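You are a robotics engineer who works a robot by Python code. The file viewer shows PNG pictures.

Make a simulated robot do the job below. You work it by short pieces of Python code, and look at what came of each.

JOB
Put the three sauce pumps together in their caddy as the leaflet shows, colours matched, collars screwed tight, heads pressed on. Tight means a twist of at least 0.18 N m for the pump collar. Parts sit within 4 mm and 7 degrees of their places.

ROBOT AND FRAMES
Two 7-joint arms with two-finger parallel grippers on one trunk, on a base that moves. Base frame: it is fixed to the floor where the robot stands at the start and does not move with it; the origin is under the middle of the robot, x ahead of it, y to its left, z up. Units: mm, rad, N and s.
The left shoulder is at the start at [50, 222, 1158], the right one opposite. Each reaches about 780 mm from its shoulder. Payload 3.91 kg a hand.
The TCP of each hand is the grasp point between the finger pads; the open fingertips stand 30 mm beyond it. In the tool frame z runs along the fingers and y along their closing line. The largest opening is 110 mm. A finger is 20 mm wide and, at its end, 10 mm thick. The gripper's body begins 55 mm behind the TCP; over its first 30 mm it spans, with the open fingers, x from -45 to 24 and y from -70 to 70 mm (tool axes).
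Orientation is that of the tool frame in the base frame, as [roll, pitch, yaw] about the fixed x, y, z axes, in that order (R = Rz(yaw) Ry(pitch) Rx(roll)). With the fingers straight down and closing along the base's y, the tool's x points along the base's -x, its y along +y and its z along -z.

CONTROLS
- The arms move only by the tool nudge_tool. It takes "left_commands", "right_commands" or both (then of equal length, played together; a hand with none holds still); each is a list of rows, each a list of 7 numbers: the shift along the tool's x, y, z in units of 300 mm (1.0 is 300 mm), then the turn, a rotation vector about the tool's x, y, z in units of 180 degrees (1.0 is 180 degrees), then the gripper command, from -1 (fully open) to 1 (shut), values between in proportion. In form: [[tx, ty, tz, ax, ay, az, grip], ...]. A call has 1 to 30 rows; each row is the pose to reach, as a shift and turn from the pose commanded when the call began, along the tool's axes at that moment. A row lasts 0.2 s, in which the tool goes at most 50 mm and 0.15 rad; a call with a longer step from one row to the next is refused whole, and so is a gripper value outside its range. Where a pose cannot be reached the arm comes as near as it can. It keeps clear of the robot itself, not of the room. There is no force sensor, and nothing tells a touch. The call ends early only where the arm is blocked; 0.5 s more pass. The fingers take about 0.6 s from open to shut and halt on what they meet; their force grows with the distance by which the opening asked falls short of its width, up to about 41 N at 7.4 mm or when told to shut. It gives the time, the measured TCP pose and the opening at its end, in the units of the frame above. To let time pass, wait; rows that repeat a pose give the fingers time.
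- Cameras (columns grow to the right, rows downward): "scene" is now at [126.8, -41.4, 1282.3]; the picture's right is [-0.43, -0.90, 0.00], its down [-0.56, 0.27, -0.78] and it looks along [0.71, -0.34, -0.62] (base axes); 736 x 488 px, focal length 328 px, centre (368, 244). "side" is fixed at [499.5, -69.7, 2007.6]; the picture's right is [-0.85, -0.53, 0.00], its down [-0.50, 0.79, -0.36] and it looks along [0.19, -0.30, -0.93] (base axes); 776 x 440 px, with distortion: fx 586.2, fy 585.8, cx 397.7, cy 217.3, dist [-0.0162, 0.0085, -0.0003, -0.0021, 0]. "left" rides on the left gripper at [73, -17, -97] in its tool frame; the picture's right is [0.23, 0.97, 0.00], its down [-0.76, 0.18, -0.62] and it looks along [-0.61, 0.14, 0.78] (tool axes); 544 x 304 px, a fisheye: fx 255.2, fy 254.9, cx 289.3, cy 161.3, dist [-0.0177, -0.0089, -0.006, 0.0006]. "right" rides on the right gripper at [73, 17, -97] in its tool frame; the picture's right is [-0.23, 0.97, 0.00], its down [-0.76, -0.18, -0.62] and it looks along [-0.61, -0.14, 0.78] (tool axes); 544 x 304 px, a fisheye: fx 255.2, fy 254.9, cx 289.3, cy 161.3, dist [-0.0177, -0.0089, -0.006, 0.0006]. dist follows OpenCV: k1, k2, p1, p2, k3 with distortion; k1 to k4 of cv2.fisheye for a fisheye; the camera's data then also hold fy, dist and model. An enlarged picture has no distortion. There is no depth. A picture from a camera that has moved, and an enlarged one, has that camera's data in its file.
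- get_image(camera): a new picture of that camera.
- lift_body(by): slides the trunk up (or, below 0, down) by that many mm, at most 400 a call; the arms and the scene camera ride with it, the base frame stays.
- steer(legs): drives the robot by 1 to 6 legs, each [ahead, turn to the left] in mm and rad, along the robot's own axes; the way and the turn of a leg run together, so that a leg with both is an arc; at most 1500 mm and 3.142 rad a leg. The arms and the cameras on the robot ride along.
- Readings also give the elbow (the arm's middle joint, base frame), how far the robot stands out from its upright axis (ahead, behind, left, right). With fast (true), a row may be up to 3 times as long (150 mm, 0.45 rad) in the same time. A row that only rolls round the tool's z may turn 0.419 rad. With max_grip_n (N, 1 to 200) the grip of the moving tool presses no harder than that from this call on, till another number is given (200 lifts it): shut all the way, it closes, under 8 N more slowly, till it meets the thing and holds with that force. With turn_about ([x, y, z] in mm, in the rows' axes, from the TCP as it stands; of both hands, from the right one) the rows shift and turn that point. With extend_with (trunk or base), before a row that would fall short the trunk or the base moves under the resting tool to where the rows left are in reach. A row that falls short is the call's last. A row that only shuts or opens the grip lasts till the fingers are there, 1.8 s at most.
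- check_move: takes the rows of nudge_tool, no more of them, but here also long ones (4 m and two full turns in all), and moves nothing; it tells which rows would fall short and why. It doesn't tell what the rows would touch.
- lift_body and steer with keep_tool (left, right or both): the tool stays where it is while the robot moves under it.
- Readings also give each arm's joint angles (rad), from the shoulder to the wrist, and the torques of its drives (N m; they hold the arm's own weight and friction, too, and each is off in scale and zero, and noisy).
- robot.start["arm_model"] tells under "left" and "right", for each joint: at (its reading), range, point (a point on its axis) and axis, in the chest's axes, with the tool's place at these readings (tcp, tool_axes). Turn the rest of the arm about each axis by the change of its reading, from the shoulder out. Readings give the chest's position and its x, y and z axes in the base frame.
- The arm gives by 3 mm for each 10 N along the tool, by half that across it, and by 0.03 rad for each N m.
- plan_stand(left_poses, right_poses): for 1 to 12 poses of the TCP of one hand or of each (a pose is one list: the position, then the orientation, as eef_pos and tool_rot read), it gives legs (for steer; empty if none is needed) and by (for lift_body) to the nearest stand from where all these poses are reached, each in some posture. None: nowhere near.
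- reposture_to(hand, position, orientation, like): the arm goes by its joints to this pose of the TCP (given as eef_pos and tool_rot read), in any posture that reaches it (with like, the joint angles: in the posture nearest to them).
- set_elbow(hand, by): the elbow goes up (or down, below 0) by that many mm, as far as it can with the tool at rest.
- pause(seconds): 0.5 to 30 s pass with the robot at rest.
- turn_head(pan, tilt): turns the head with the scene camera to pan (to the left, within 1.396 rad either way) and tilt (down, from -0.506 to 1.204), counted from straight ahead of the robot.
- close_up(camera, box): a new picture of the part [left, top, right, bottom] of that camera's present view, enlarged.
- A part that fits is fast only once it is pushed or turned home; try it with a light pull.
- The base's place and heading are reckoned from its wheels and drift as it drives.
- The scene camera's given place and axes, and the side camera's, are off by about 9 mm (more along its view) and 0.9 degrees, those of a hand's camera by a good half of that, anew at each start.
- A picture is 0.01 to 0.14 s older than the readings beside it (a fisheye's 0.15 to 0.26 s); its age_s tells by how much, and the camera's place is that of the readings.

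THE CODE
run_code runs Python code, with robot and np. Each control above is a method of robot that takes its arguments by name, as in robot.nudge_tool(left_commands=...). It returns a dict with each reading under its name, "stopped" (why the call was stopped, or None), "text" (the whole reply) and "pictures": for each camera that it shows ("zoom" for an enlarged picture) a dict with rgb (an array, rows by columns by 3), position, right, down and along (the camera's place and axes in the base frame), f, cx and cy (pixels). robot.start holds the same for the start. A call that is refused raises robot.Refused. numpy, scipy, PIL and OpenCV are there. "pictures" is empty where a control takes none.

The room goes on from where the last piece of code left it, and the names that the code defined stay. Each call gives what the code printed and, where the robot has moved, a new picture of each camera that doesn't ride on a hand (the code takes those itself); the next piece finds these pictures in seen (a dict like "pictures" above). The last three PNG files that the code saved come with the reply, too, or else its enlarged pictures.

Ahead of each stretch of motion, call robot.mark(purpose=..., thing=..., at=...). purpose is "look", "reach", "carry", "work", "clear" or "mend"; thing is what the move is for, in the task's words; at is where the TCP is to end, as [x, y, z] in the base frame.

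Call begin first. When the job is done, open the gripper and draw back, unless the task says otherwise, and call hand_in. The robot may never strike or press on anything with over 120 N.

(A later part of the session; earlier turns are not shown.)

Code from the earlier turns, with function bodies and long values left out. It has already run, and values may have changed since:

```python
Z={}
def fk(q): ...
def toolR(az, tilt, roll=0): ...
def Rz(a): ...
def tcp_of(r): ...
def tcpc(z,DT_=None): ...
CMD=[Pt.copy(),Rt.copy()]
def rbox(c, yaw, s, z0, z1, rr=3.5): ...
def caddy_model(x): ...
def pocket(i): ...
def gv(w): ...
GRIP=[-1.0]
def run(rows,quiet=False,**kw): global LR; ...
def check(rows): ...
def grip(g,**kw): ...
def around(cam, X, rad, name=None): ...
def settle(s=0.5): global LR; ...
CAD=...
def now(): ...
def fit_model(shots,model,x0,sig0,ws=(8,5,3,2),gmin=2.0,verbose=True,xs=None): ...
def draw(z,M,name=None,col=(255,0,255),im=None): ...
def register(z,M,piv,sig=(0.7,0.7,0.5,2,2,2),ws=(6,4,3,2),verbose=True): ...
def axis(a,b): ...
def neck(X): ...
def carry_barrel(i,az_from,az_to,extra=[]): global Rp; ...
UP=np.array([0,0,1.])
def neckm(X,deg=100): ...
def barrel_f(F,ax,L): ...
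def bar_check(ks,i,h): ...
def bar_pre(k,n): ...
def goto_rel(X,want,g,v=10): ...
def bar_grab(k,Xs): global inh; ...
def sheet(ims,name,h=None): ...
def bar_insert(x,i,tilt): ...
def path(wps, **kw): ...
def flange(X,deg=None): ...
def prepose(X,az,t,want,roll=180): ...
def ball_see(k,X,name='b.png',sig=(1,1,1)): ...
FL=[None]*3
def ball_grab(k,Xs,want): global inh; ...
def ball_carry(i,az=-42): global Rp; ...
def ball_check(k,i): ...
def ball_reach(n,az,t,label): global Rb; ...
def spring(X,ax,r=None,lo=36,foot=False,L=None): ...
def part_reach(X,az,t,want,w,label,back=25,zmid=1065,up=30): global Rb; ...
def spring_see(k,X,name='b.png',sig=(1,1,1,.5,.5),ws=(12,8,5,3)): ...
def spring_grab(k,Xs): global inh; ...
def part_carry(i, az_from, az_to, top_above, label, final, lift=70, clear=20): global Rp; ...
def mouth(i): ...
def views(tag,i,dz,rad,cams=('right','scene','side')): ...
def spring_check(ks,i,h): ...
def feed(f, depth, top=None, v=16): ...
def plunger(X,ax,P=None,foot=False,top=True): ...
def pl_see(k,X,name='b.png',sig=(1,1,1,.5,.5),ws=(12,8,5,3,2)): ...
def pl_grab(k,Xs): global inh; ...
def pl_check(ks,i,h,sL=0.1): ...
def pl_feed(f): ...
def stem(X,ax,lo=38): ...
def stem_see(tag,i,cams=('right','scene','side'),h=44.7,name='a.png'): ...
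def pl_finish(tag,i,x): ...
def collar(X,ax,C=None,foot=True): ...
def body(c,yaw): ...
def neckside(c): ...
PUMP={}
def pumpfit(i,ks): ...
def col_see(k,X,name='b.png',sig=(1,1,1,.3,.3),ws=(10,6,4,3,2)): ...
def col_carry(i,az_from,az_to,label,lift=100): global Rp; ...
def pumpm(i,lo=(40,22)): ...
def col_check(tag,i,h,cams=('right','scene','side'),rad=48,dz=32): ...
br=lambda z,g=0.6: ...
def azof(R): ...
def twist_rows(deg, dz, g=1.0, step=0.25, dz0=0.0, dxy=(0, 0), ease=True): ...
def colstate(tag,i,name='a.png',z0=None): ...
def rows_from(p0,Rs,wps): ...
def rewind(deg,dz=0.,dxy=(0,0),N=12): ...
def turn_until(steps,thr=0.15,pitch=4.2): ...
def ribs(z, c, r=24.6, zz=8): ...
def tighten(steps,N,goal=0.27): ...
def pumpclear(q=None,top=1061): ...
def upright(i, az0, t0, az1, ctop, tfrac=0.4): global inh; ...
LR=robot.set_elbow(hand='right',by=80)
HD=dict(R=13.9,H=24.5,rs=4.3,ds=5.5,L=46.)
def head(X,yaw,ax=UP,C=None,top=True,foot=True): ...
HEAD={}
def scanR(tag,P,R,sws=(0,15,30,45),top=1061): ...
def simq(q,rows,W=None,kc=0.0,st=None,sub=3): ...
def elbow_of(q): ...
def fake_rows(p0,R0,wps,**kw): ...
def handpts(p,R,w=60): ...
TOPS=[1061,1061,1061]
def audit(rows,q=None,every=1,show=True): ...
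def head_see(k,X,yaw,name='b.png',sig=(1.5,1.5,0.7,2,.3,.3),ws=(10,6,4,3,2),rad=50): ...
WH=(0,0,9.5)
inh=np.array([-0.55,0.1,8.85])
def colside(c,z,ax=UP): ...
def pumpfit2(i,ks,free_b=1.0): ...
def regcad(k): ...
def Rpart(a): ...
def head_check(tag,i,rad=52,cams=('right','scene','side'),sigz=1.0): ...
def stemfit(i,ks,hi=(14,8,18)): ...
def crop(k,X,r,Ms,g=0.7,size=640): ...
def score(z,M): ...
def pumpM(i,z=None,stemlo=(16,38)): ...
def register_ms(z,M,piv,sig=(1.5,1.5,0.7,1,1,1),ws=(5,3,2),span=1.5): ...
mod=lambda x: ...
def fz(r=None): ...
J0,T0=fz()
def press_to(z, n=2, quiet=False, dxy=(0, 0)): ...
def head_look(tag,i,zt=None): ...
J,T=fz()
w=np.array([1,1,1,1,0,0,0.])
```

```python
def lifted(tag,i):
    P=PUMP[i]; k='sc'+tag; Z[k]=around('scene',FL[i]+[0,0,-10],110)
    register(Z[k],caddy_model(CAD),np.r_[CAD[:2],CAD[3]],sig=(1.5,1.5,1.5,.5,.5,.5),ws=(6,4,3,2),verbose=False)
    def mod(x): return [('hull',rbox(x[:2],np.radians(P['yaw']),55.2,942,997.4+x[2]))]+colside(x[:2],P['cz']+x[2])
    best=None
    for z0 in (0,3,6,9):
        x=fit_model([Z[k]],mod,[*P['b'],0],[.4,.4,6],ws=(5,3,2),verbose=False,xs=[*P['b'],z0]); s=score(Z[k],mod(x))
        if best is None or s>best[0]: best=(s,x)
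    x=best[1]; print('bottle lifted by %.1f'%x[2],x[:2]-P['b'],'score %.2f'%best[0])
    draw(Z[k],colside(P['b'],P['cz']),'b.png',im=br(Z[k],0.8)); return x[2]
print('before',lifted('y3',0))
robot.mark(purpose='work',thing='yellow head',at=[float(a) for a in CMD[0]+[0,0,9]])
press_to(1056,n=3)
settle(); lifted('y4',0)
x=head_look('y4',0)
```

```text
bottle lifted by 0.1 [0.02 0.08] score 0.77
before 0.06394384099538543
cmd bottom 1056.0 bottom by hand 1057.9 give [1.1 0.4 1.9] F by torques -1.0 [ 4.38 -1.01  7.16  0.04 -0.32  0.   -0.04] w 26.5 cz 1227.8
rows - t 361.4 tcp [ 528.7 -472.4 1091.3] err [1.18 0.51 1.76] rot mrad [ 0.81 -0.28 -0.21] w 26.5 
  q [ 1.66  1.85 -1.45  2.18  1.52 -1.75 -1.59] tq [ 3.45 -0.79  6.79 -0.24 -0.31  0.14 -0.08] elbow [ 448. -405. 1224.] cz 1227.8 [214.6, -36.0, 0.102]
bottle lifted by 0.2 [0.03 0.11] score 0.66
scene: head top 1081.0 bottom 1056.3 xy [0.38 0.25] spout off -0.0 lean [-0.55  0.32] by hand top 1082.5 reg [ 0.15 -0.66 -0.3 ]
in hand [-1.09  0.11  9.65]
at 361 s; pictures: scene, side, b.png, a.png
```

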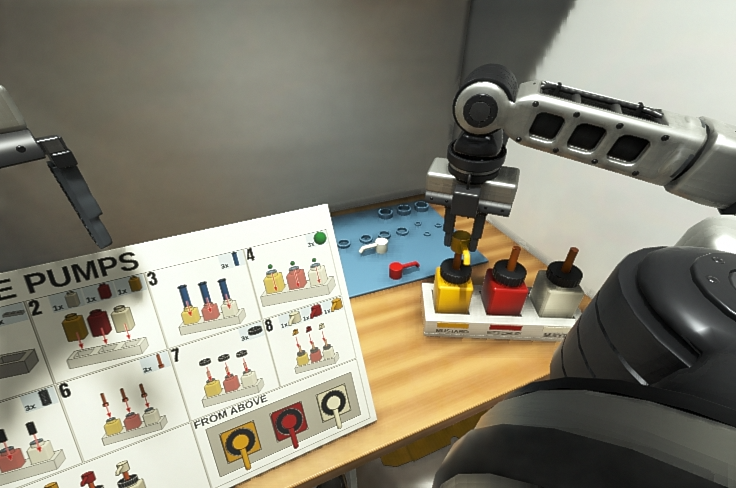

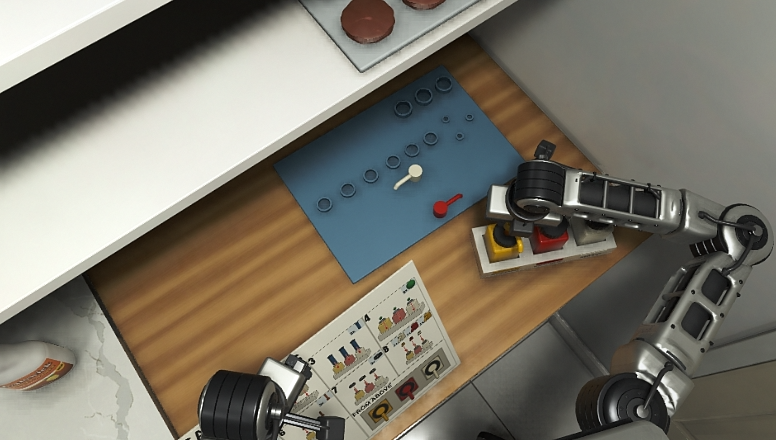

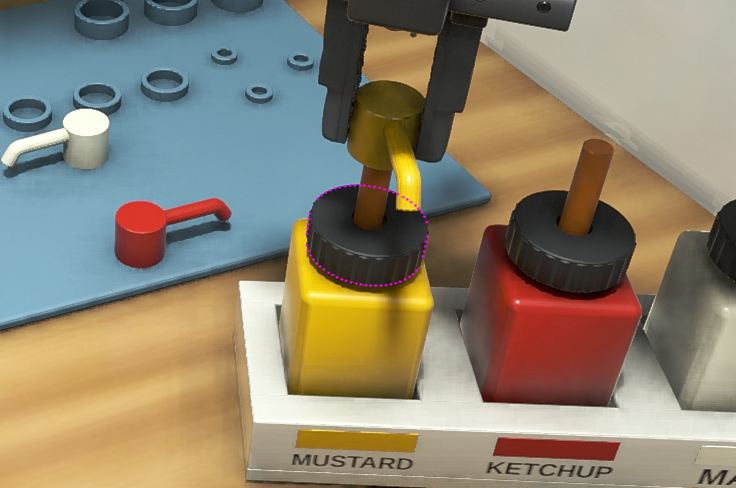

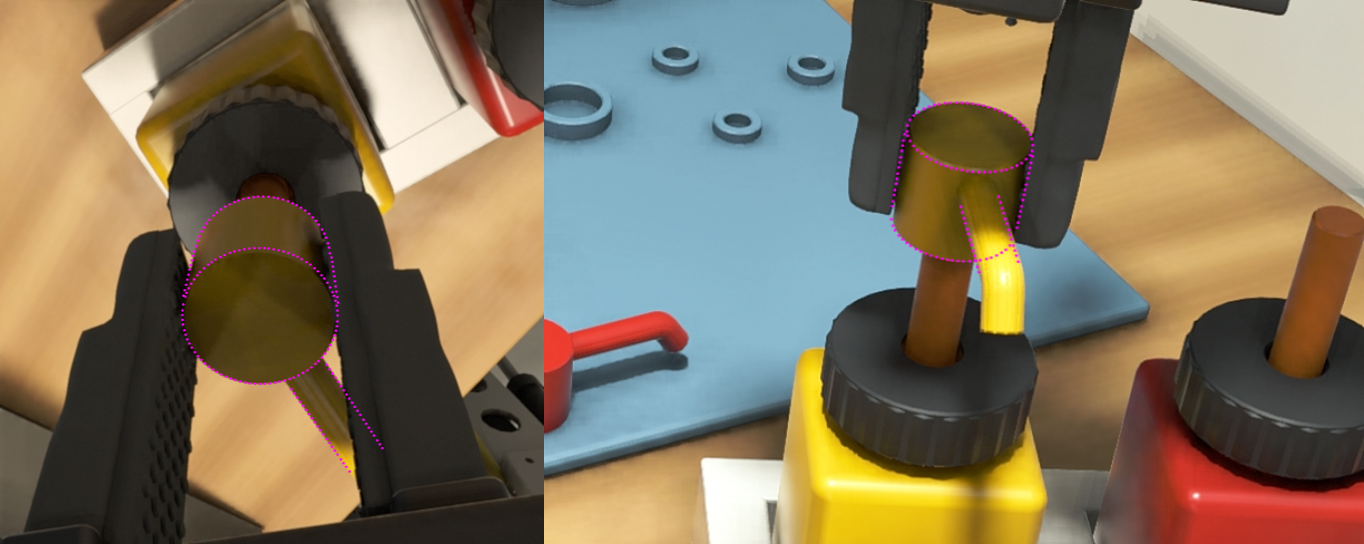

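```python
ims=[]
for k in ('sic2s','scc2s','sck1'):
    z=Z[k]; c=np.array([527.0,-473.9])
    Ms=[([('arc',np.r_[c,zz],UP,6.0,1,70)],col) for zz,col in ((1010,(255,0,255)),(1005,(0,255,255)),(1000,(0,255,0)),(995,(255,255,255)))]
    Ms.append(([('arc',np.r_[c,1015],UP,11.55,1,70)],(255,0,0)))
    ims.append(crop(k,np.r_[c,1012],24,Ms,g=0.8))
sheet(ims,'a.png',640)
print([k for k in Z.keys()])
```

```text
['sc_mat', 'sc_cad', 'sd_cad', 'sd_mat', 'sd_m1', 'sd_m2', 'sd_m3', 's1_mat', 's1_cad', 'h1_cad', 'h1_a', 'h1_b', 'h1_f', 'h2_y', 'h2_m', 'h2_p', 'h2_c', 's2_f', 'sd2_f', 'h3', 'h3y', 'h3p', 'h4', 's4', 'd4', 'h4c', 'h4d', 'h4m', 'h5', 's5', 'h5r', 'h5b', 'h5c', 'h5a', 'h5p', 'h6', 'h6r', 'h7', 's7', 'd7', 'h8', 'h9', 's9', 'd9', 'h10', 's10', 'd10', 'h10b', 'h10c', 'h10a', 'h10p', 's10f', 'h11', 'd11', 'h12', 's12', 'd12', 'h13', 's13', 'h14', 's14', 'h15', 'h16', 'd16', 'h17', 'h18', 's18', 'd18', 'h19', 's19', 'h20', 'h21', 'h22', 'h23', 's23', 'd23', 'h24', 's24', 'd24', 'h25', 'h26', 'd26', 's26', 'h27', 'h28', 'h29', 'h30', 'h31', 'h32', 'h33', 'h34', 'h35', 'h36', 'h37', 'h38', 'h39', 'ri40', 'sc40', 'si40', 'h41', 's41', 'h42', 'h43', 'h44', 'ri45', 'sc45', 'si45', 'h46', 'd46', 'h47', 'h48', 'h49', 'ri50', 'sc50', 'si50', 'd50', 'h51', 's51', 'h52', 'h53', 'd53', 'h54', 'ri55', 'sc55', 'si55', 'ri56', 'sc56', 'si56', 'h57', 'ri58', 'sc58', 'si58', 'h59', 'h60', 'ri61', 'sc61', 'si61', 'ri62', 'sc62', 'si62', 'h63', 's64', 'd64', 'ri64', 'sc64', 'si64', 'h65', 'h66', 'ri67', 'sc67', 'si67', 'ri68', 'sc68', 'si68', 'h69', 's69', 'ri70', 'sc70', 'si70', 'h71', 'd71', 's71', 'h72', 'ri73', 'sc73', 'ri74', 'sc74', 'ri75', 'sc75', 'd75', 's75', 'sc76', 'ri76', 'sc77', 'ri77', 's78', 'd78', 'sc78', 'ri78', 'sc79', 'ri79', 'sc80', 'ri80', 'd80', 'd81', 'h82', 's82',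 'h83', 'c2g', 'ric2h', 'scc2h', 'sic2h', 'ric2s', 'scc2s', 'sic2s', 'c2v', 'sck1', 'rik1', 't_sc', 't_sd', 'sck2', 'rik2', 'sck3', 'rik3', 'sck4', 'rik4', 'c3sd', 'c3p', 'c3g', 'ric3h', 'scc3h', 'sic3h', 'c3h_sd', 'ric3m', 'scc3m', 'sic3m', 'scm0', 'rim0', 'c3v', 'scm1', 'rim1', 'scm2', 'rim2', 'scm3', 'rim3', 'scm4', 'rim4', 'rhead_sd', 'whead_sd', 'yhead_sd', 'rhead_sc', 'whead_sc', 'yh_p', 'p_sc', 'p_sd', 'yh_g', 'wscene', 'm0scene', 'wside', 'm0side', 'riyh', 'scyh', 'siyh', 'scy1', 'riy1', 'scy2', 'riy2', 'scy3', 'riy3', 'scy4', 'riy4']
at 361 s; pictures: a.png
```

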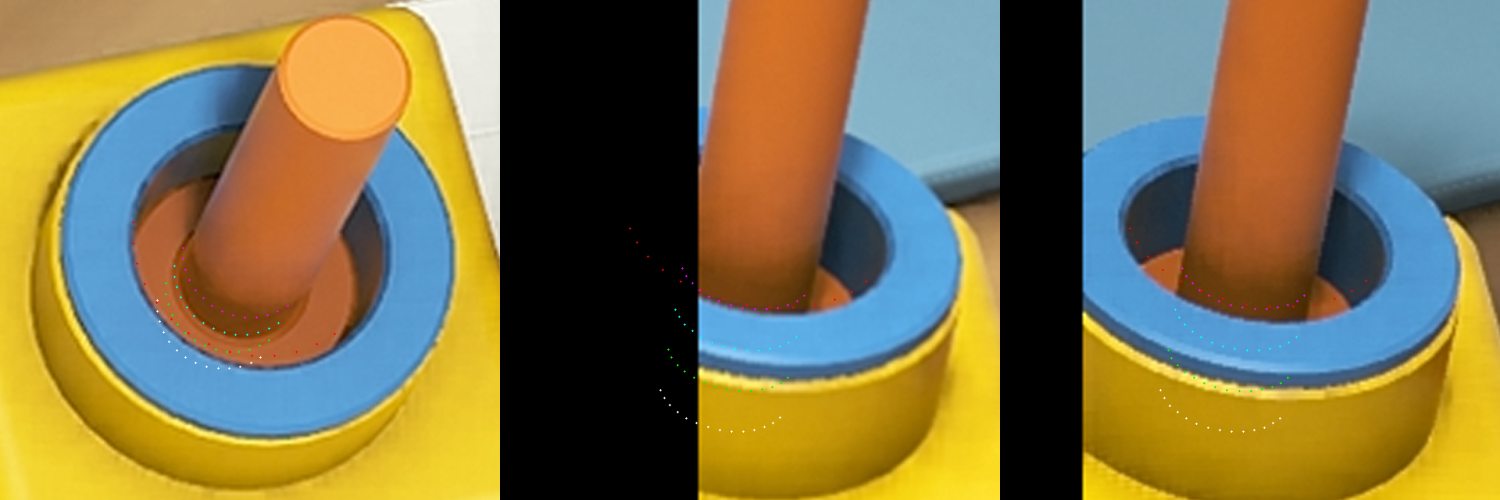

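```python
robot.mark(purpose='work',thing='yellow head',at=[float(a) for a in CMD[0]+[0,0,6]])
press_to(1062.5,n=2)
settle(); lifted('y5',0)
x=head_look('y5',0)
```

```text
cmd bottom 1062.5 bottom by hand 1060.6 give [ 0.1 -0.4 -1.9] F by torques -2.2 [ 4.38 -0.91  7.65 -0.69 -0.22 -0.05 -0.1 ] w 26.5 cz 1228.5
rows - t 362.6 tcp [ 527.8 -473.5 1094.3] err [ 0.28 -0.59 -1.74] rot mrad [ 0.81 -0.28 -0.21] w 26.5 
  q [ 1.68  1.85 -1.46  2.17  1.53 -1.77 -1.59] tq [ 4.51 -1.37  7.39 -0.4  -0.3   0.06 -0.07] elbow [ 448. -404. 1223.] cz 1228.5 [214.6, -36.0, 0.102]
bottle lifted by 4.1 [-0.01  0.07] score 0.77
scene: head top 1085.7 bottom 1061.0 xy [0.33 0.17] spout off 0.5 lean [-0.46  0.27] by hand top 1085.5 reg [ 0.18 -0.57 -0.23]
in hand [-1.04  0.14  9.57]
at 363 s; pictures: scene, side, b.png, a.png
```

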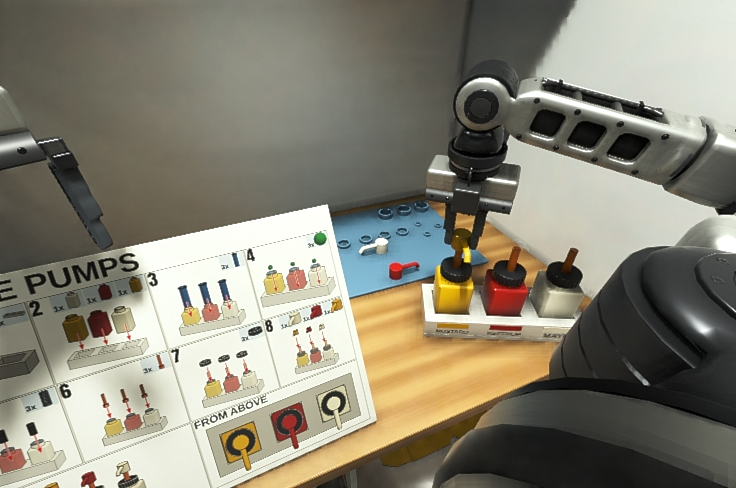

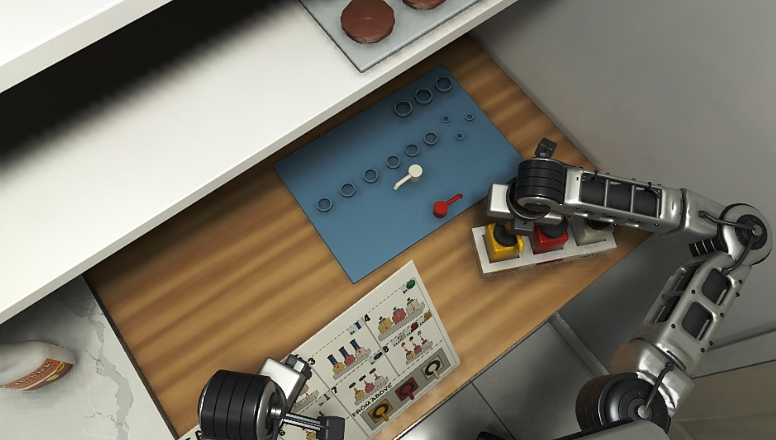

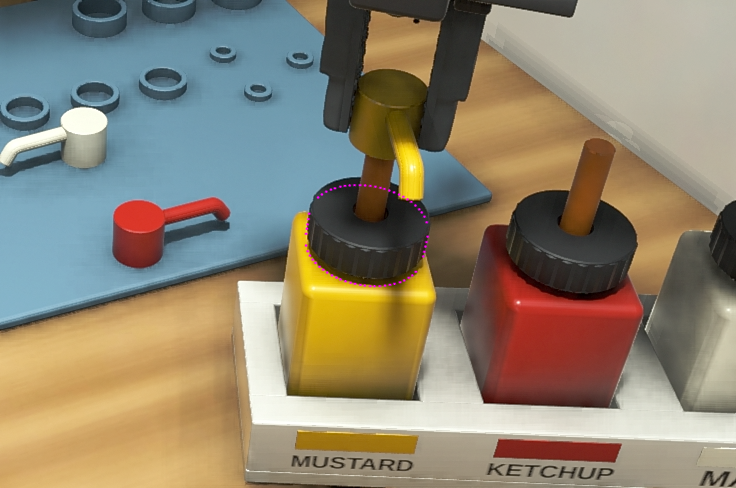

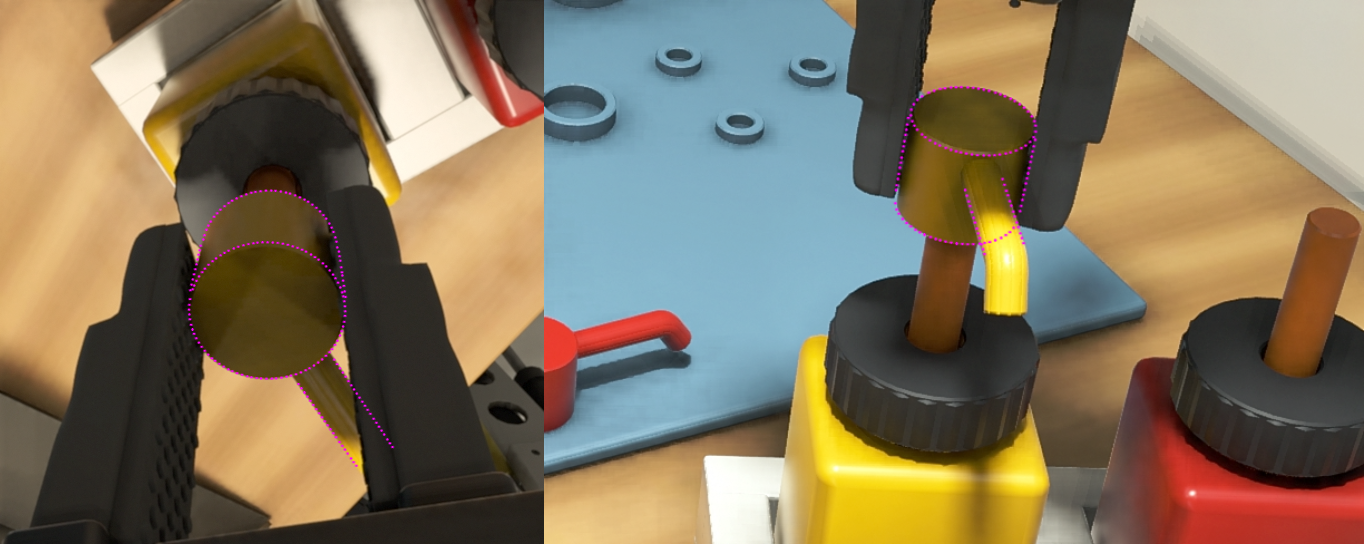

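```python
robot.mark(purpose='work',thing='yellow head',at=[float(a) for a in CMD[0]+[0,0,-18]])
press_to(1044.5,n=4)
robot.mark(purpose='clear',thing='yellow head',at=[float(a) for a in CMD[0]+[0,0,45]])
grip(gv(44),quiet=True)
settle(); lifted('y6',0)
x=head_look('y6',0,zt=1072)
```

```text
cmd bottom 1044.5 bottom by hand 1047.8 give [ 1.9 -0.7  3.3] F by torques 9.4 [ 1.59 -0.73  4.67  0.34 -0.09  0.19 -0.02] w 26.5 cz 1225.2
rows - t 364.9 tcp [ 527.6 -472.8 1077.5] err [ 0.08  0.11 -0.54] rot mrad [-2.92 -4.14  0.08] w 43.7 
  q [ 1.66  1.86 -1.49  2.19  1.5  -1.72 -1.59] tq [ 4.09  0.21  6.75 -0.21 -0.23  0.05 -0.07] elbow [ 446. -404. 1222.] cz 1225.0 [214.6, -36.0, 0.102]
bottle lifted by 0.4 [0.09 0.18] score 0.73
scene: head top 1072.0 bottom 1047.3 xy [-0.26 -0.21] spout off -0.9 lean [0.01 0.67] by hand top 1068.7 reg [-0.1  -0.56 -0.61]
in hand [-0.69  0.26  6.58]
at 365 s; pictures: scene, side, b.png, a.png
```

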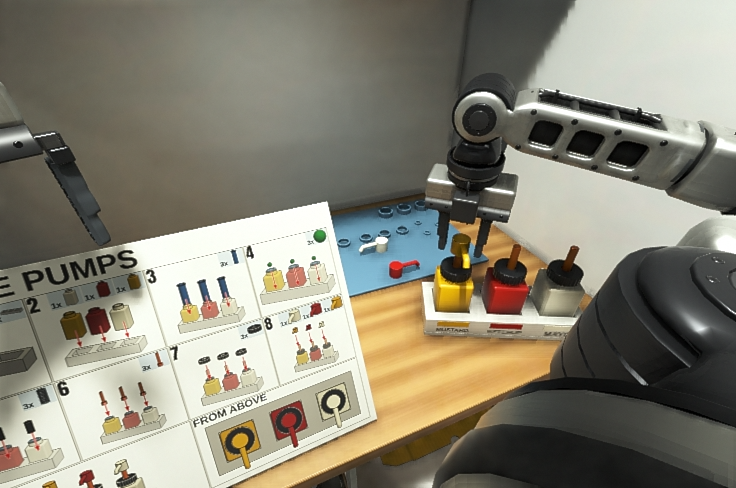

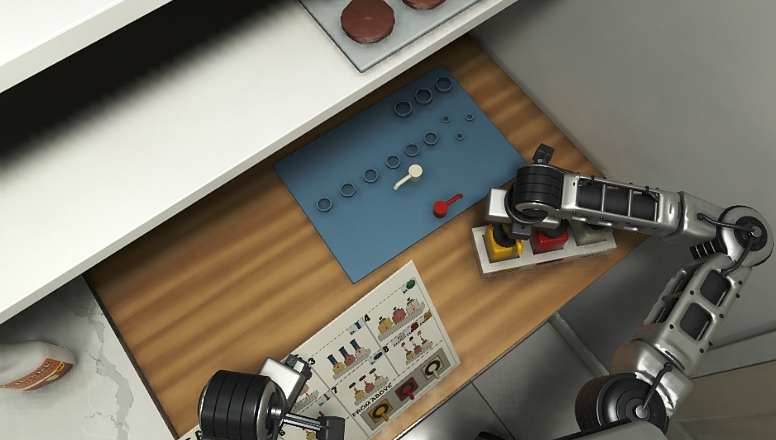

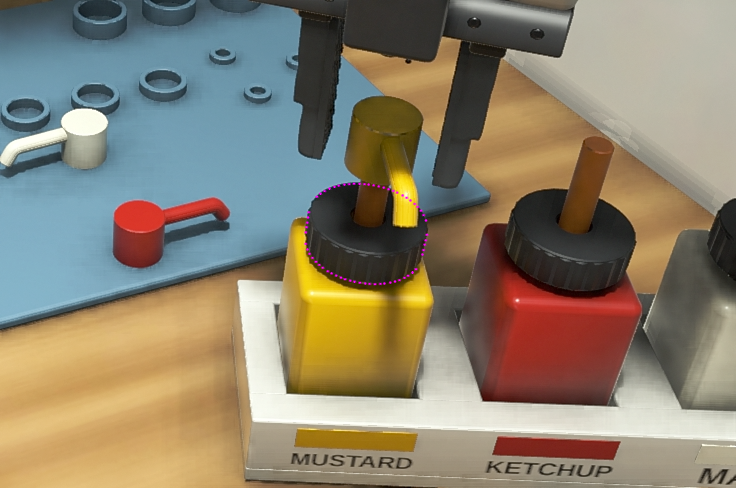

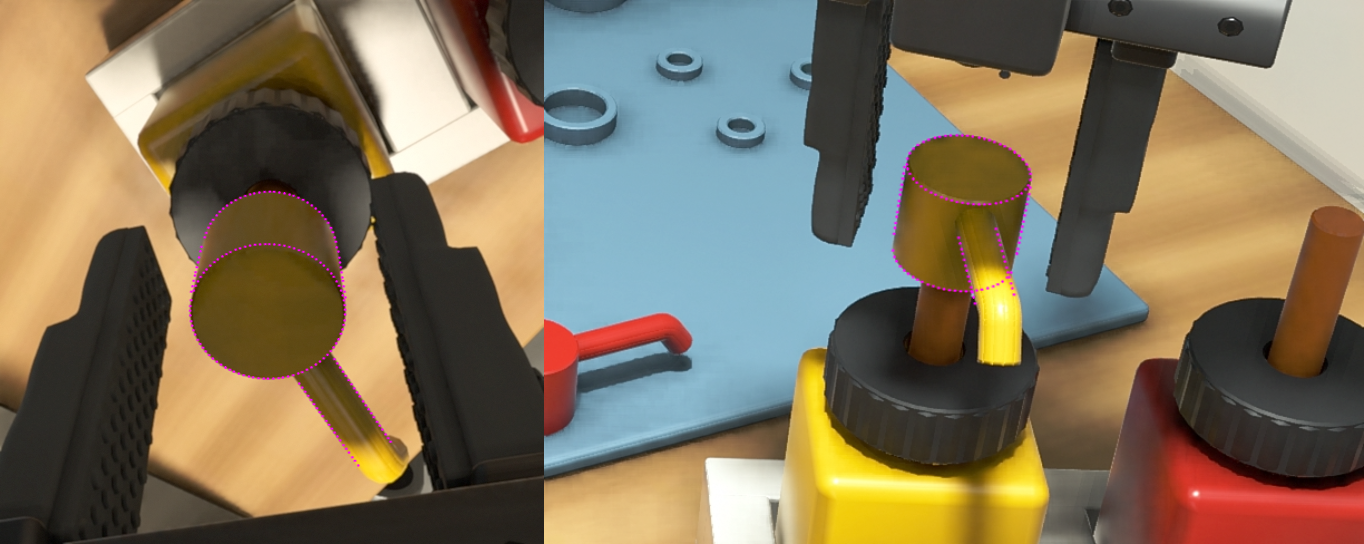

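```python
TOPS[0]=1073
def pump_pts():
    out=[]
    for i in range(3):
        c=pocket(i)[:2]; e=np.array([np.cos(np.radians(CAD[2])),np.sin(np.radians(CAD[2]))]); f=np.array([-e[1],e[0]])
        for z_ in (950,975,997):
            out+=[np.r_[c+a*e+b*f,z_] for a in(-28,0,28) for b in(-28,0,28)]
        for t in np.radians(np.arange(0,360,30)):
            u=np.array([np.cos(t),np.sin(t)]); out+=[np.r_[c+25*u,1020],np.r_[c+6*u,1040],np.r_[c+6*u,1060]]
            if TOPS[i]>1065: out+=[np.r_[c+14*u,1072],np.r_[c+14*u,1048]]
        if TOPS[i]>1065: out+=[np.r_[c+s*f,1071] for s in (25,35,45,55)]
    return np.array(out)
def hand_dist(p,R,w,pts):
    q=(pts-p)@R; d=[]
    for lo,hi in (((-10,w/2,-55),(10,w/2+20,30)),((-10,-w/2-20,-55),(10,-w/2,30)),((-45,-70,-130),(24,70,-55)),((20,-15,-140),(112,45,-88))):
        d.append(np.linalg.norm(np.maximum(np.maximum(np.array(lo)-q,q-np.array(hi)),0),axis=1).min())
    return np.round(d)
X=HEAD['rhead'][:3]; Tb,Rb=prepose(X,48,0,WH); p0=CMD[0].copy(); pre=Tb+[0,0,36]
wps=[(p0+[0,0,46],CMD[1],gv(44),30),(np.array([640,-482,1112.]),toolR(62,0,180),gv(44)),(Tb+[0,0,95],Rb,gv(44)),(pre,Rb,gv(44),25)]
rows=path(wps,blend=22); print(len(rows)); qe=audit(rows,every=3)
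for p,R,g in rows+[(Tb,Rb,0)]: print(p.round(),hand_dist(p,R,44,pump_pts()))
audit([(Tb,Rb,0)],q=qe);
```

```text
16
0 [ 528. -473. 1086.] az 114 wall 47 leaf 111 handleaf 109 shelf 175 pump 151 m 0.26 elb z 1220 [ 1.67  1.86 -1.47  2.18  1.52 -1.75 -1.59]
3 [ 546. -474. 1122.] az 106 wall 56 leaf 116 handleaf 110 shelf 132 pump 139 m 0.13 elb z 1224 [ 1.71  1.76 -1.38  2.07  1.58 -1.88 -1.45]
6 [ 593. -478. 1117.] az 84 wall 74 leaf 131 handleaf 134 shelf 113 pump 122 m 0.16 elb z 1229 [ 1.69  1.61 -1.41  1.87  1.59 -1.85 -1.11]
9 [ 636. -482. 1108.] az 62 wall 94 leaf 117 handleaf 114 shelf 115 pump 115 m 0.21 elb z 1232 [ 1.66  1.49 -1.43  1.67  1.6  -1.8  -0.8 ]
12 [ 665. -483. 1031.] az 48 wall 106 leaf 116 handleaf 116 shelf 192 pump 104 m 0.44 elb z 1223 [ 1.52  1.42 -1.53  1.57  1.56 -1.56 -0.59]
15 [ 666. -483.  978.] az 48 wall 110 leaf 133 handleaf 136 shelf 238 pump 76 m 0.60 elb z 1215 [ 1.43  1.4  -1.59  1.54  1.55 -1.41 -0.59]
min: wall 47 leaf 111 handleaf 107 shelf 110 pump 76 m 0.13
[ 528. -473. 1086.] [  8.   8.  63. 104.]
[ 528. -473. 1107.] [  9.   9.  84. 125.]
[ 534. -473. 1120.] [ 17.  22.  97. 137.]
[ 546. -474. 1122.] [ 19.  33. 100. 140.]
[ 562. -476. 1120.] [ 17.  46.  99. 138.]
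[ 577. -477. 1119.] [ 16.  61.  99. 135.]
[ 593. -478. 1117.] [ 18.  76.  98. 134.]
[ 608. -479. 1115.] [ 28.  90.  98. 133.]
[ 624. -481. 1113.] [ 41. 103.  97. 134.]
[ 636. -482. 1108.] [ 53. 113.  93. 130.]
[ 647. -482. 1091.] [ 65. 117.  82. 118.]
[ 659. -483. 1059.] [ 62. 112.  65.  90.]
[ 665. -483. 1031.] [ 62. 113.  61.  69.]
[ 666. -483. 1006.] [ 63. 114.  60.  56.]
[ 666. -483.  986.] [ 63. 114.  54.  52.]
[ 666. -483.  978.] [ 63. 114.  51.  52.]
[ 666. -483.  942.] [ 63. 114.  37.  42.]
0 [ 666. -483.  942.] az 48 wall 114 leaf 140 handleaf 150 shelf 260 pump 55 m 0.70 elb z 1208 [ 1.37  1.38 -1.63  1.51  1.55 -1.31 -0.59]
min: wall 114 leaf 140 handleaf 150 shelf 260 pump 55 m 0.70
at 365 s; pictures: none, as the robot has not moved
```

```python
assert 'every row' in check(rows)
robot.mark(purpose='reach',thing='red head',at=[float(a) for a in Tb])
run(rows); settle()
x=head_see('rh_p',HEAD['rhead'][:3],HEAD['rhead'][3])
```

```text
rows 16 t 368.5 tcp [ 665.6 -482.9  978.8] err [-0.74  0.14  0.5 ] rot mrad [ 0.35 -1.11 -1.17] w 43.7 
  q [ 1.41  1.4  -1.58  1.54  1.55 -1.4  -0.59] tq [11.73  4.34  7.81  0.74 -0.07 -0.05 -0.08] elbow [ 565. -337. 1220.] cz 1230.2 [214.6, -36.0, 0.102]
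rows - t 369.0 tcp [ 665.6 -483.   979.3] err [-0.74  0.04  1.  ] rot mrad [ 0.35 -1.11 -1.17] w 43.7 
  q [ 1.41  1.4  -1.58  1.54  1.55 -1.4  -0.59] tq [11.38  4.39  7.53  0.37 -0.04  0.03 -0.07] elbow [ 565. -337. 1220.] cz 1230.2 [214.6, -36.0, 0.102]
fit [ 666.23 -482.76  932.17 -112.79   -0.05   -0.01] +- [0.17 0.13 0.39 0.19 0.24 0.24] inl 0.70
seen - guess [-0.11  0.28 -0.63] yaw -112.8 in hand [-0.55 -0.28 47.13]
at 369 s; pictures: scene, side, b.png
```

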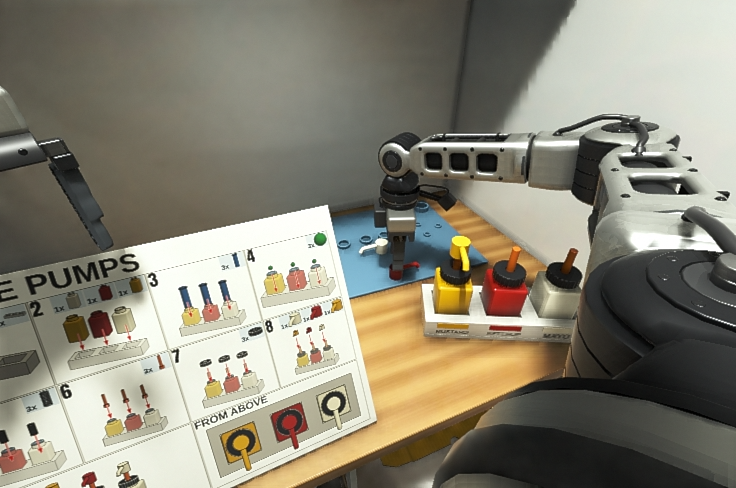

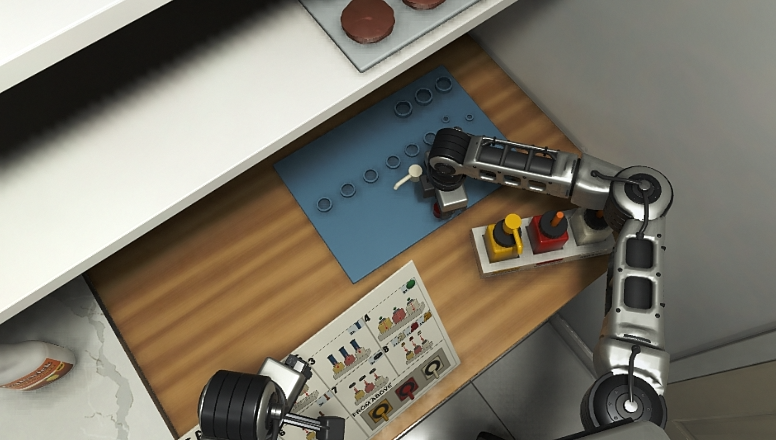

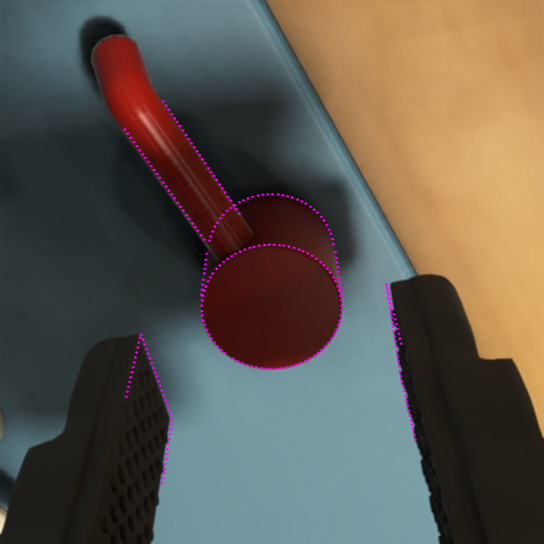

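```python
robot.mark(purpose='reach',thing='red head',at=[float(a) for a in Tb])
goto_rel(x[:3],WH,gv(44),v=14)
grip(1.0,max_grip_n=40)
settle()
x=head_see('rh_g',x[:3],x[3])
p,R=now(); print(p,LR['right_grip_width']); inh=R.T@(x[:3]-p); hy=x[3]
for c in ('scene','side'):
    Z['w'+c]=around(c,FL[1]+[0,0,-30],150); regcad('w'+c)
    for i in (1,2):
        k='m%d'%i+c; Z[k]=around(c,FL[i]+[0,0,-5],70); Z[k]['corr']=Z['w'+c]['corr']; Z[k]['piv']=Z['w'+c]['piv']
sheet(pumpfit2(1,['m1scene','m1side']),'a.png',560)
sheet(pumpfit2(2,['m2scene','m2side']),'c.png',560)
```

```text
rows 1 t 370.8 tcp [ 666.4 -481.9  941.5] err [-0.56  0.91  0.83] rot mrad [ 0.35 -1.11 -1.17] w 26.9 
  q [ 1.33  1.37 -1.6   1.5   1.54 -1.29 -0.59] tq [11.12  4.72  7.31  0.34  0.    0.04 -0.07] elbow [ 576. -332. 1209.] cz 1230.2 [214.6, -36.0, 0.102]
rows - t 371.3 tcp [ 666.4 -481.9  941.5] err [-0.56  0.91  0.83] rot mrad [ 0.35 -1.11 -1.17] w 26.9 
  q [ 1.33  1.37 -1.6   1.5   1.54 -1.29 -0.59] tq [11.31  4.84  7.3   0.32 -0.03  0.04 -0.07] elbow [ 576. -332. 1209.] cz 1230.2 [214.6, -36.0, 0.102]
fit [ 666.38 -482.    932.31 -112.31   -0.05   -0.01] +- [0.22 0.16 0.37 0.23 0.26 0.26] inl 0.50
seen - guess [0.15 0.76 0.14] yaw -112.3 in hand [ 0.1  -0.05  9.19]
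[ 666.4 -481.9  941.5] 26.9
scene registered [-0.29  0.32  0.03 -0.03  0.05  0.04]
side registered [ 0.23 -0.24  0.32 -0.01  0.01  0.01]
1 body-pocket [ 0.16 -0.02] yaw -2.15 collar z 1019.26 stem-body [-0.01 -1.02] 1060.2032996691153 [0.05 0.05]
2 body-pocket [0.12 0.06] yaw -2.06 collar z 1019.39 stem-body [ 0.41 -0.97] 1060.3049639412734 [0.04 0.14]
at 371 s; pictures: scene, side, b.png, a.png, c.png
```

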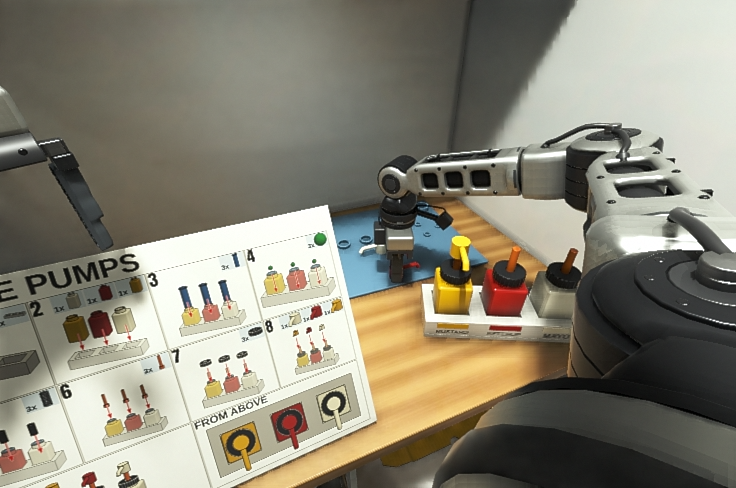

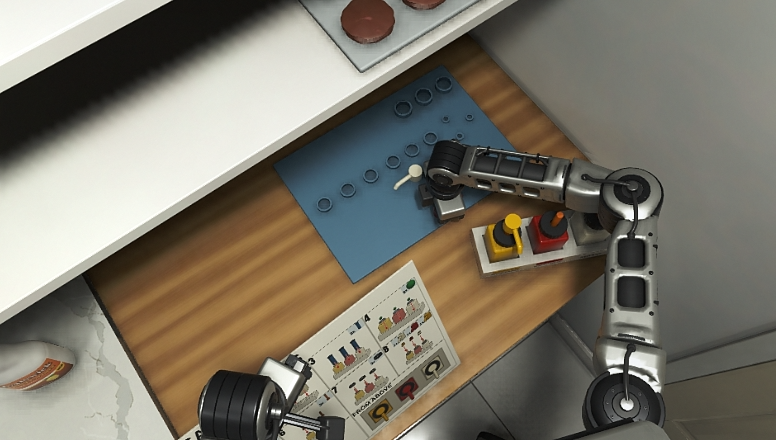

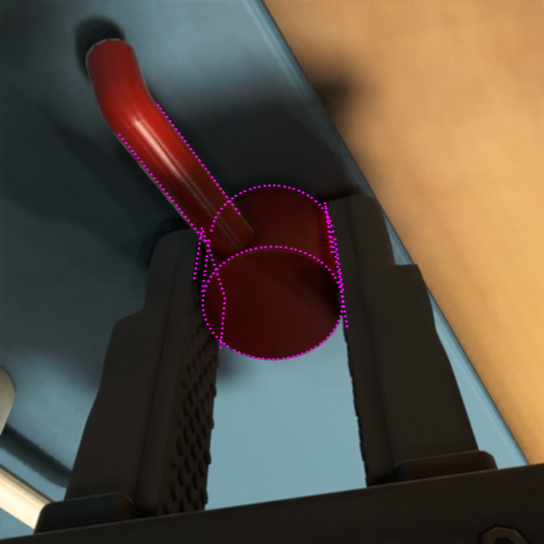

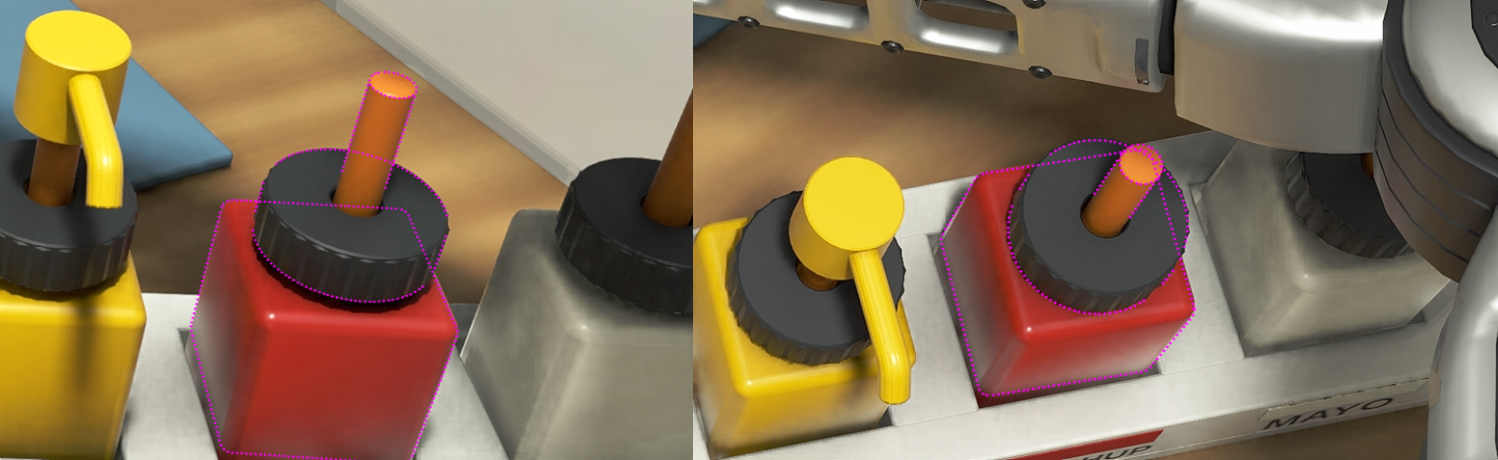

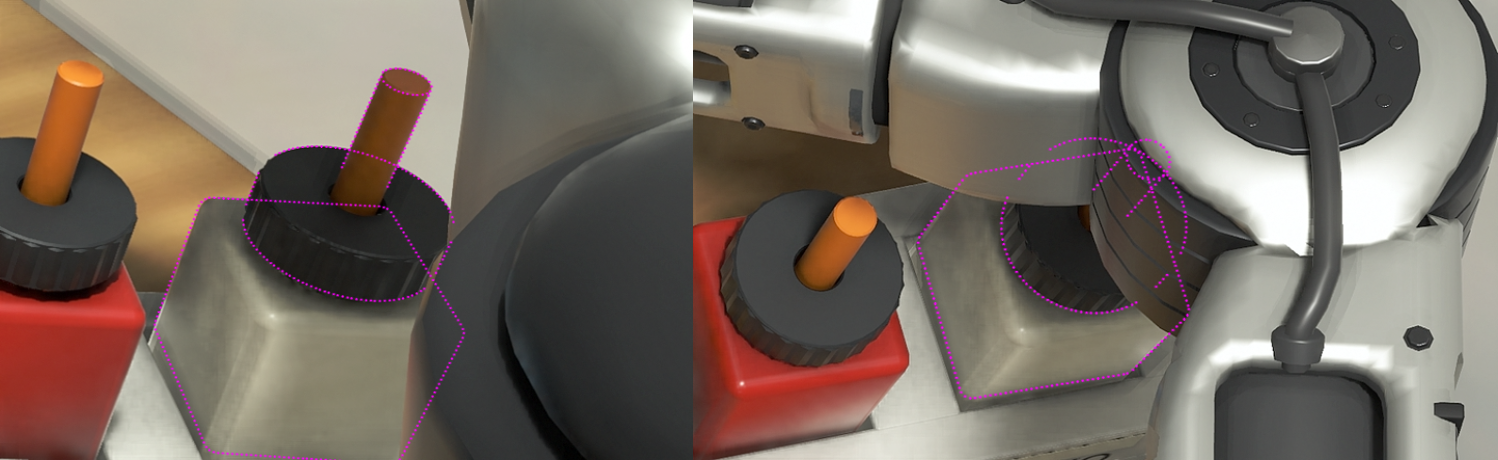

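```python
def head_pts(p,R,hy_tool):
    X=p+R@inh; e=R@hy_tool; out=[X+np.array([14*np.cos(t),14*np.sin(t),-25]) for t in np.radians(np.arange(0,360,45))]
    return np.array(out+[X+e*s+[0,0,-9] for s in (25,35,45)]+[X+e*56+[0,0,-20]])
rot=CAD[2]+90-hy-360; Rp=Rz(np.radians(rot))@CMD[1]; et=CMD[1].T@np.array([np.cos(np.radians(hy)),np.sin(np.radians(hy)),0])
tp=PUMP[1]['s']+[0,0,HD['H']+5]-Rp@inh; p0=CMD[0].copy()
wps=[(p0+[0,0,60],CMD[1],1.0,35),(np.array([625,-520,1095.]),Rpart(0.35),1.0),(np.array([545,-545,1119.]),Rpart(0.72),1.0),(tp+[0,0,19],Rp,1.0),(tp,Rp,1.0,10)]
rows=path(wps,blend=18,amax=12); print(len(rows)); qe=audit(rows,show=False); PP=pump_pts()
dm=[(hand_dist(p,R,28,PP).min(),np.linalg.norm(head_pts(p,R,et)[:,None]-PP[None],axis=2).min().round()) for p,R,g in rows]; print(np.array(dm).T)
assert 'every row' in check(rows) and np.array(dm)[:-3].min()>12
robot.mark(purpose='carry',thing='red head',at=[float(a) for a in tp-[0,0,18]])
run(rows); settle()
def head_check(tag,i):
    P=PUMP[i]; ks=[]; M=body(P['b'],P['yaw'])+colside(P['b'],P['cz'])
    for c in ('right','scene','side'):
        k=c[:2]+tag; Z[k]=around(c,FL[i]+[0,0,32 if c!='right' else 35],52 if c!='right' else 48); ks.append(k)
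        if c=='right': register_ms(Z[k],pumpM(i),FL[i])
        else: register(Z[k],M+pumpM(i)[3:],FL[i],sig=(1.5,1.5,0.7,1,1,1),ws=(6,4,2))
    p,R=now(); g=p+R@inh+Z[ks[0]]['corr'][:3]; mod=lambda x:head(x[:3],x[3],axis(x[4],x[5]))
    x=fit_model([Z[k] for k in ks],mod,[*g,CAD[2]+90,0,0],[1.5,1.5,1,2,.7,.7],ws=(6,4,3,2)); bot=x[:3]-axis(x[4],x[5])*HD['H']
    print('head bottom - stem top',bot-P['s'],'by hand',g-[0,0,HD['H']]-P['s'],'lean',x[4:],'spout off %.1f'%(x[3]-CAD[2]-90))
    sheet([crop(k,P['s']-[0,0,12],40,[(mod(x),(255,0,255)),(pumpM(i),(0,255,255))]) for k in ks],'a.png',640); return x,bot
x,bot=head_check('rh',1)
```

```text
21
min: wall 38 leaf 123 handleaf 125 shelf 115 pump 59 m 0.15
[[38. 45. 53. 52. 56. 58. 63. 70. 67. 60. 52. 45. 40. 38. 34. 29. 29. 28. 26. 17. 12.]
 [94. 88. 86. 82. 76. 73. 74. 75. 71. 62. 55. 52. 45. 37. 32. 31. 29. 24. 22. 13.  9.]]
rows 21 t 375.9 tcp [ 464.4 -532.8 1100.4] err [-0.89  0.04  1.31] rot mrad [-1.56  1.05  2.48] w 26.9 
  q [ 1.43  2.11 -1.28  2.05  1.72 -1.69  1.21] tq [ 0.84  3.99  6.95 -0.33 -0.05  0.14 -0.03] elbow [ 374. -416. 1254.] cz 1228.8 [214.6, -36.0, 0.102]
rows - t 376.4 tcp [ 464.3 -532.8 1100.6] err [-0.99  0.04  1.51] rot mrad [-1.56  1.05  3.48] w 26.9 
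  q [ 1.43  2.11 -1.28  2.05  1.72 -1.69  1.21] tq [ 0.66  3.14  7.08 -0.86  0.    0.03 -0.08] elbow [ 374. -416. 1254.] cz 1228.8 [214.6, -36.0, 0.102]
right registered [ 0.74  1.1  -0.01] score 0.45 others [(np.float64(0.32), [0.9, 0.3, -0.0]), (np.float64(0.17), [0.8, -0.9, 0.1]), (np.float64(0.14), [-0.5, 0.3, 0.0])]
scene registered [-0.14 -0.08 -0.46  0.07 -0.06 -0.01]
side registered [ 0.1  -0.24 -0.1  -0.09  0.25  0.03]
fit [ 464.81 -531.59 1091.64  134.1     0.06    0.47] +- [0.07 0.13 0.14 0.19 0.31 0.29] inl 0.32
head bottom - stem top [-0.42  0.98  6.74] by hand [-0.27  1.13  6.5 ] lean [0.06 0.47] spout off 0.6
at 376 s; pictures: scene, side, a.png
```

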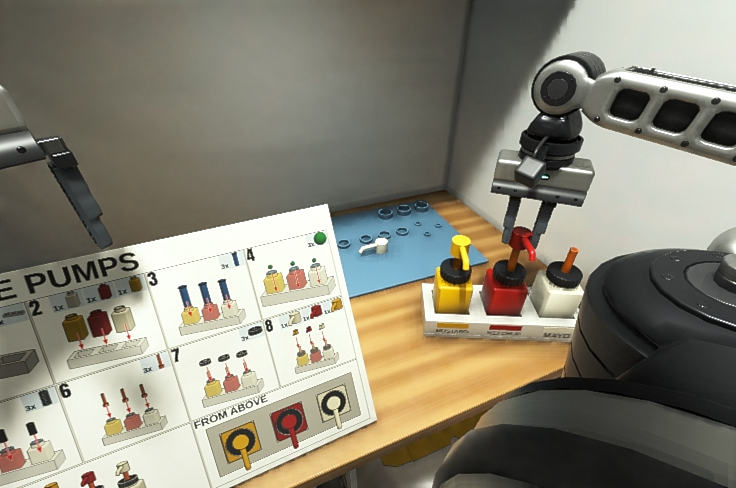

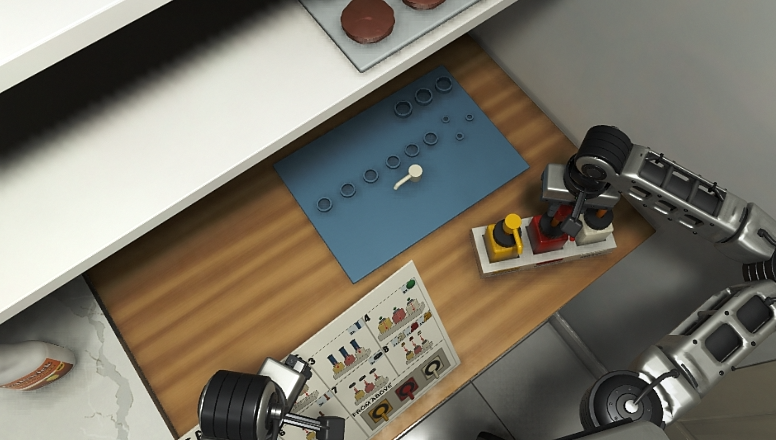

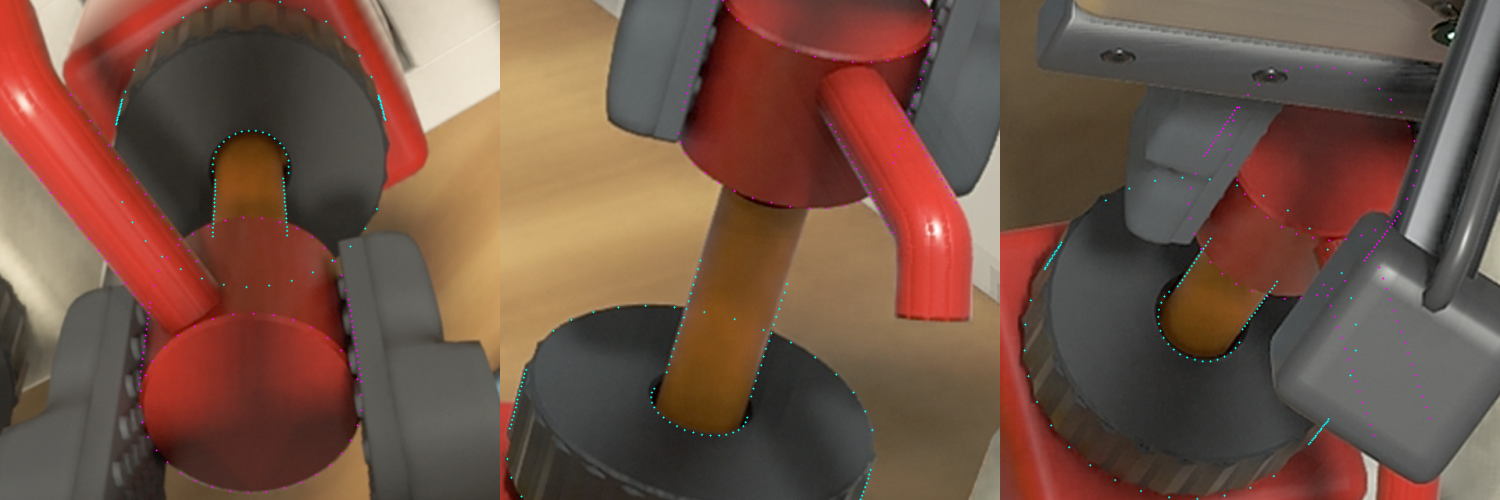

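```python
J0,T0=fz()
robot.mark(purpose='work',thing='red head',at=[float(CMD[0][0]),float(CMD[0][1]),1080.0])
press_to(1052,n=4,dxy=(0.4,-0.6))
p,R=tcp_of(LR); give=(p-CMD[0])[2]
if give<6.5:
    press_to(1035,n=4)
settle()
x=head_look('r2',1)
```

```text
cmd bottom 1052.0 bottom by hand 1053.0 give [0.1 1.1 1. ] F by torques 6.3 [-1.12  3.74  5.68 -0.02 -0.04  0.21 -0.03] w 26.9 cz 1228.8
cmd bottom 1035.0 bottom by hand 1046.6 give [-0.8  1.8 11.6] F by torques 37.1 [-5.76  1.25 -2.81  1.51  0.27  0.4  -0.03] w 26.9 cz 1228.9
rows - t 379.1 tcp [ 464.9 -531.5 1080.5] err [-0.79  1.94 11.61] rot mrad [-8.61 -7.73 -0.5 ] w 26.9 
  q [ 1.41  2.12 -1.34  2.06  1.68 -1.61  1.21] tq [-5.    1.35 -2.52  1.11  0.41  0.25 -0.07] elbow [ 372. -412. 1258.] cz 1228.6 [214.6, -36.0, 0.102]
scene: head top 1070.6 bottom 1045.9 xy [0.13 0.07] spout off -0.4 lean [0.12 0.35] by hand top 1071.3 reg [-0.59 -0.2   0.18]
in hand [ 0.41 -0.03  8.69]
at 379 s; pictures: scene, side, a.png
```

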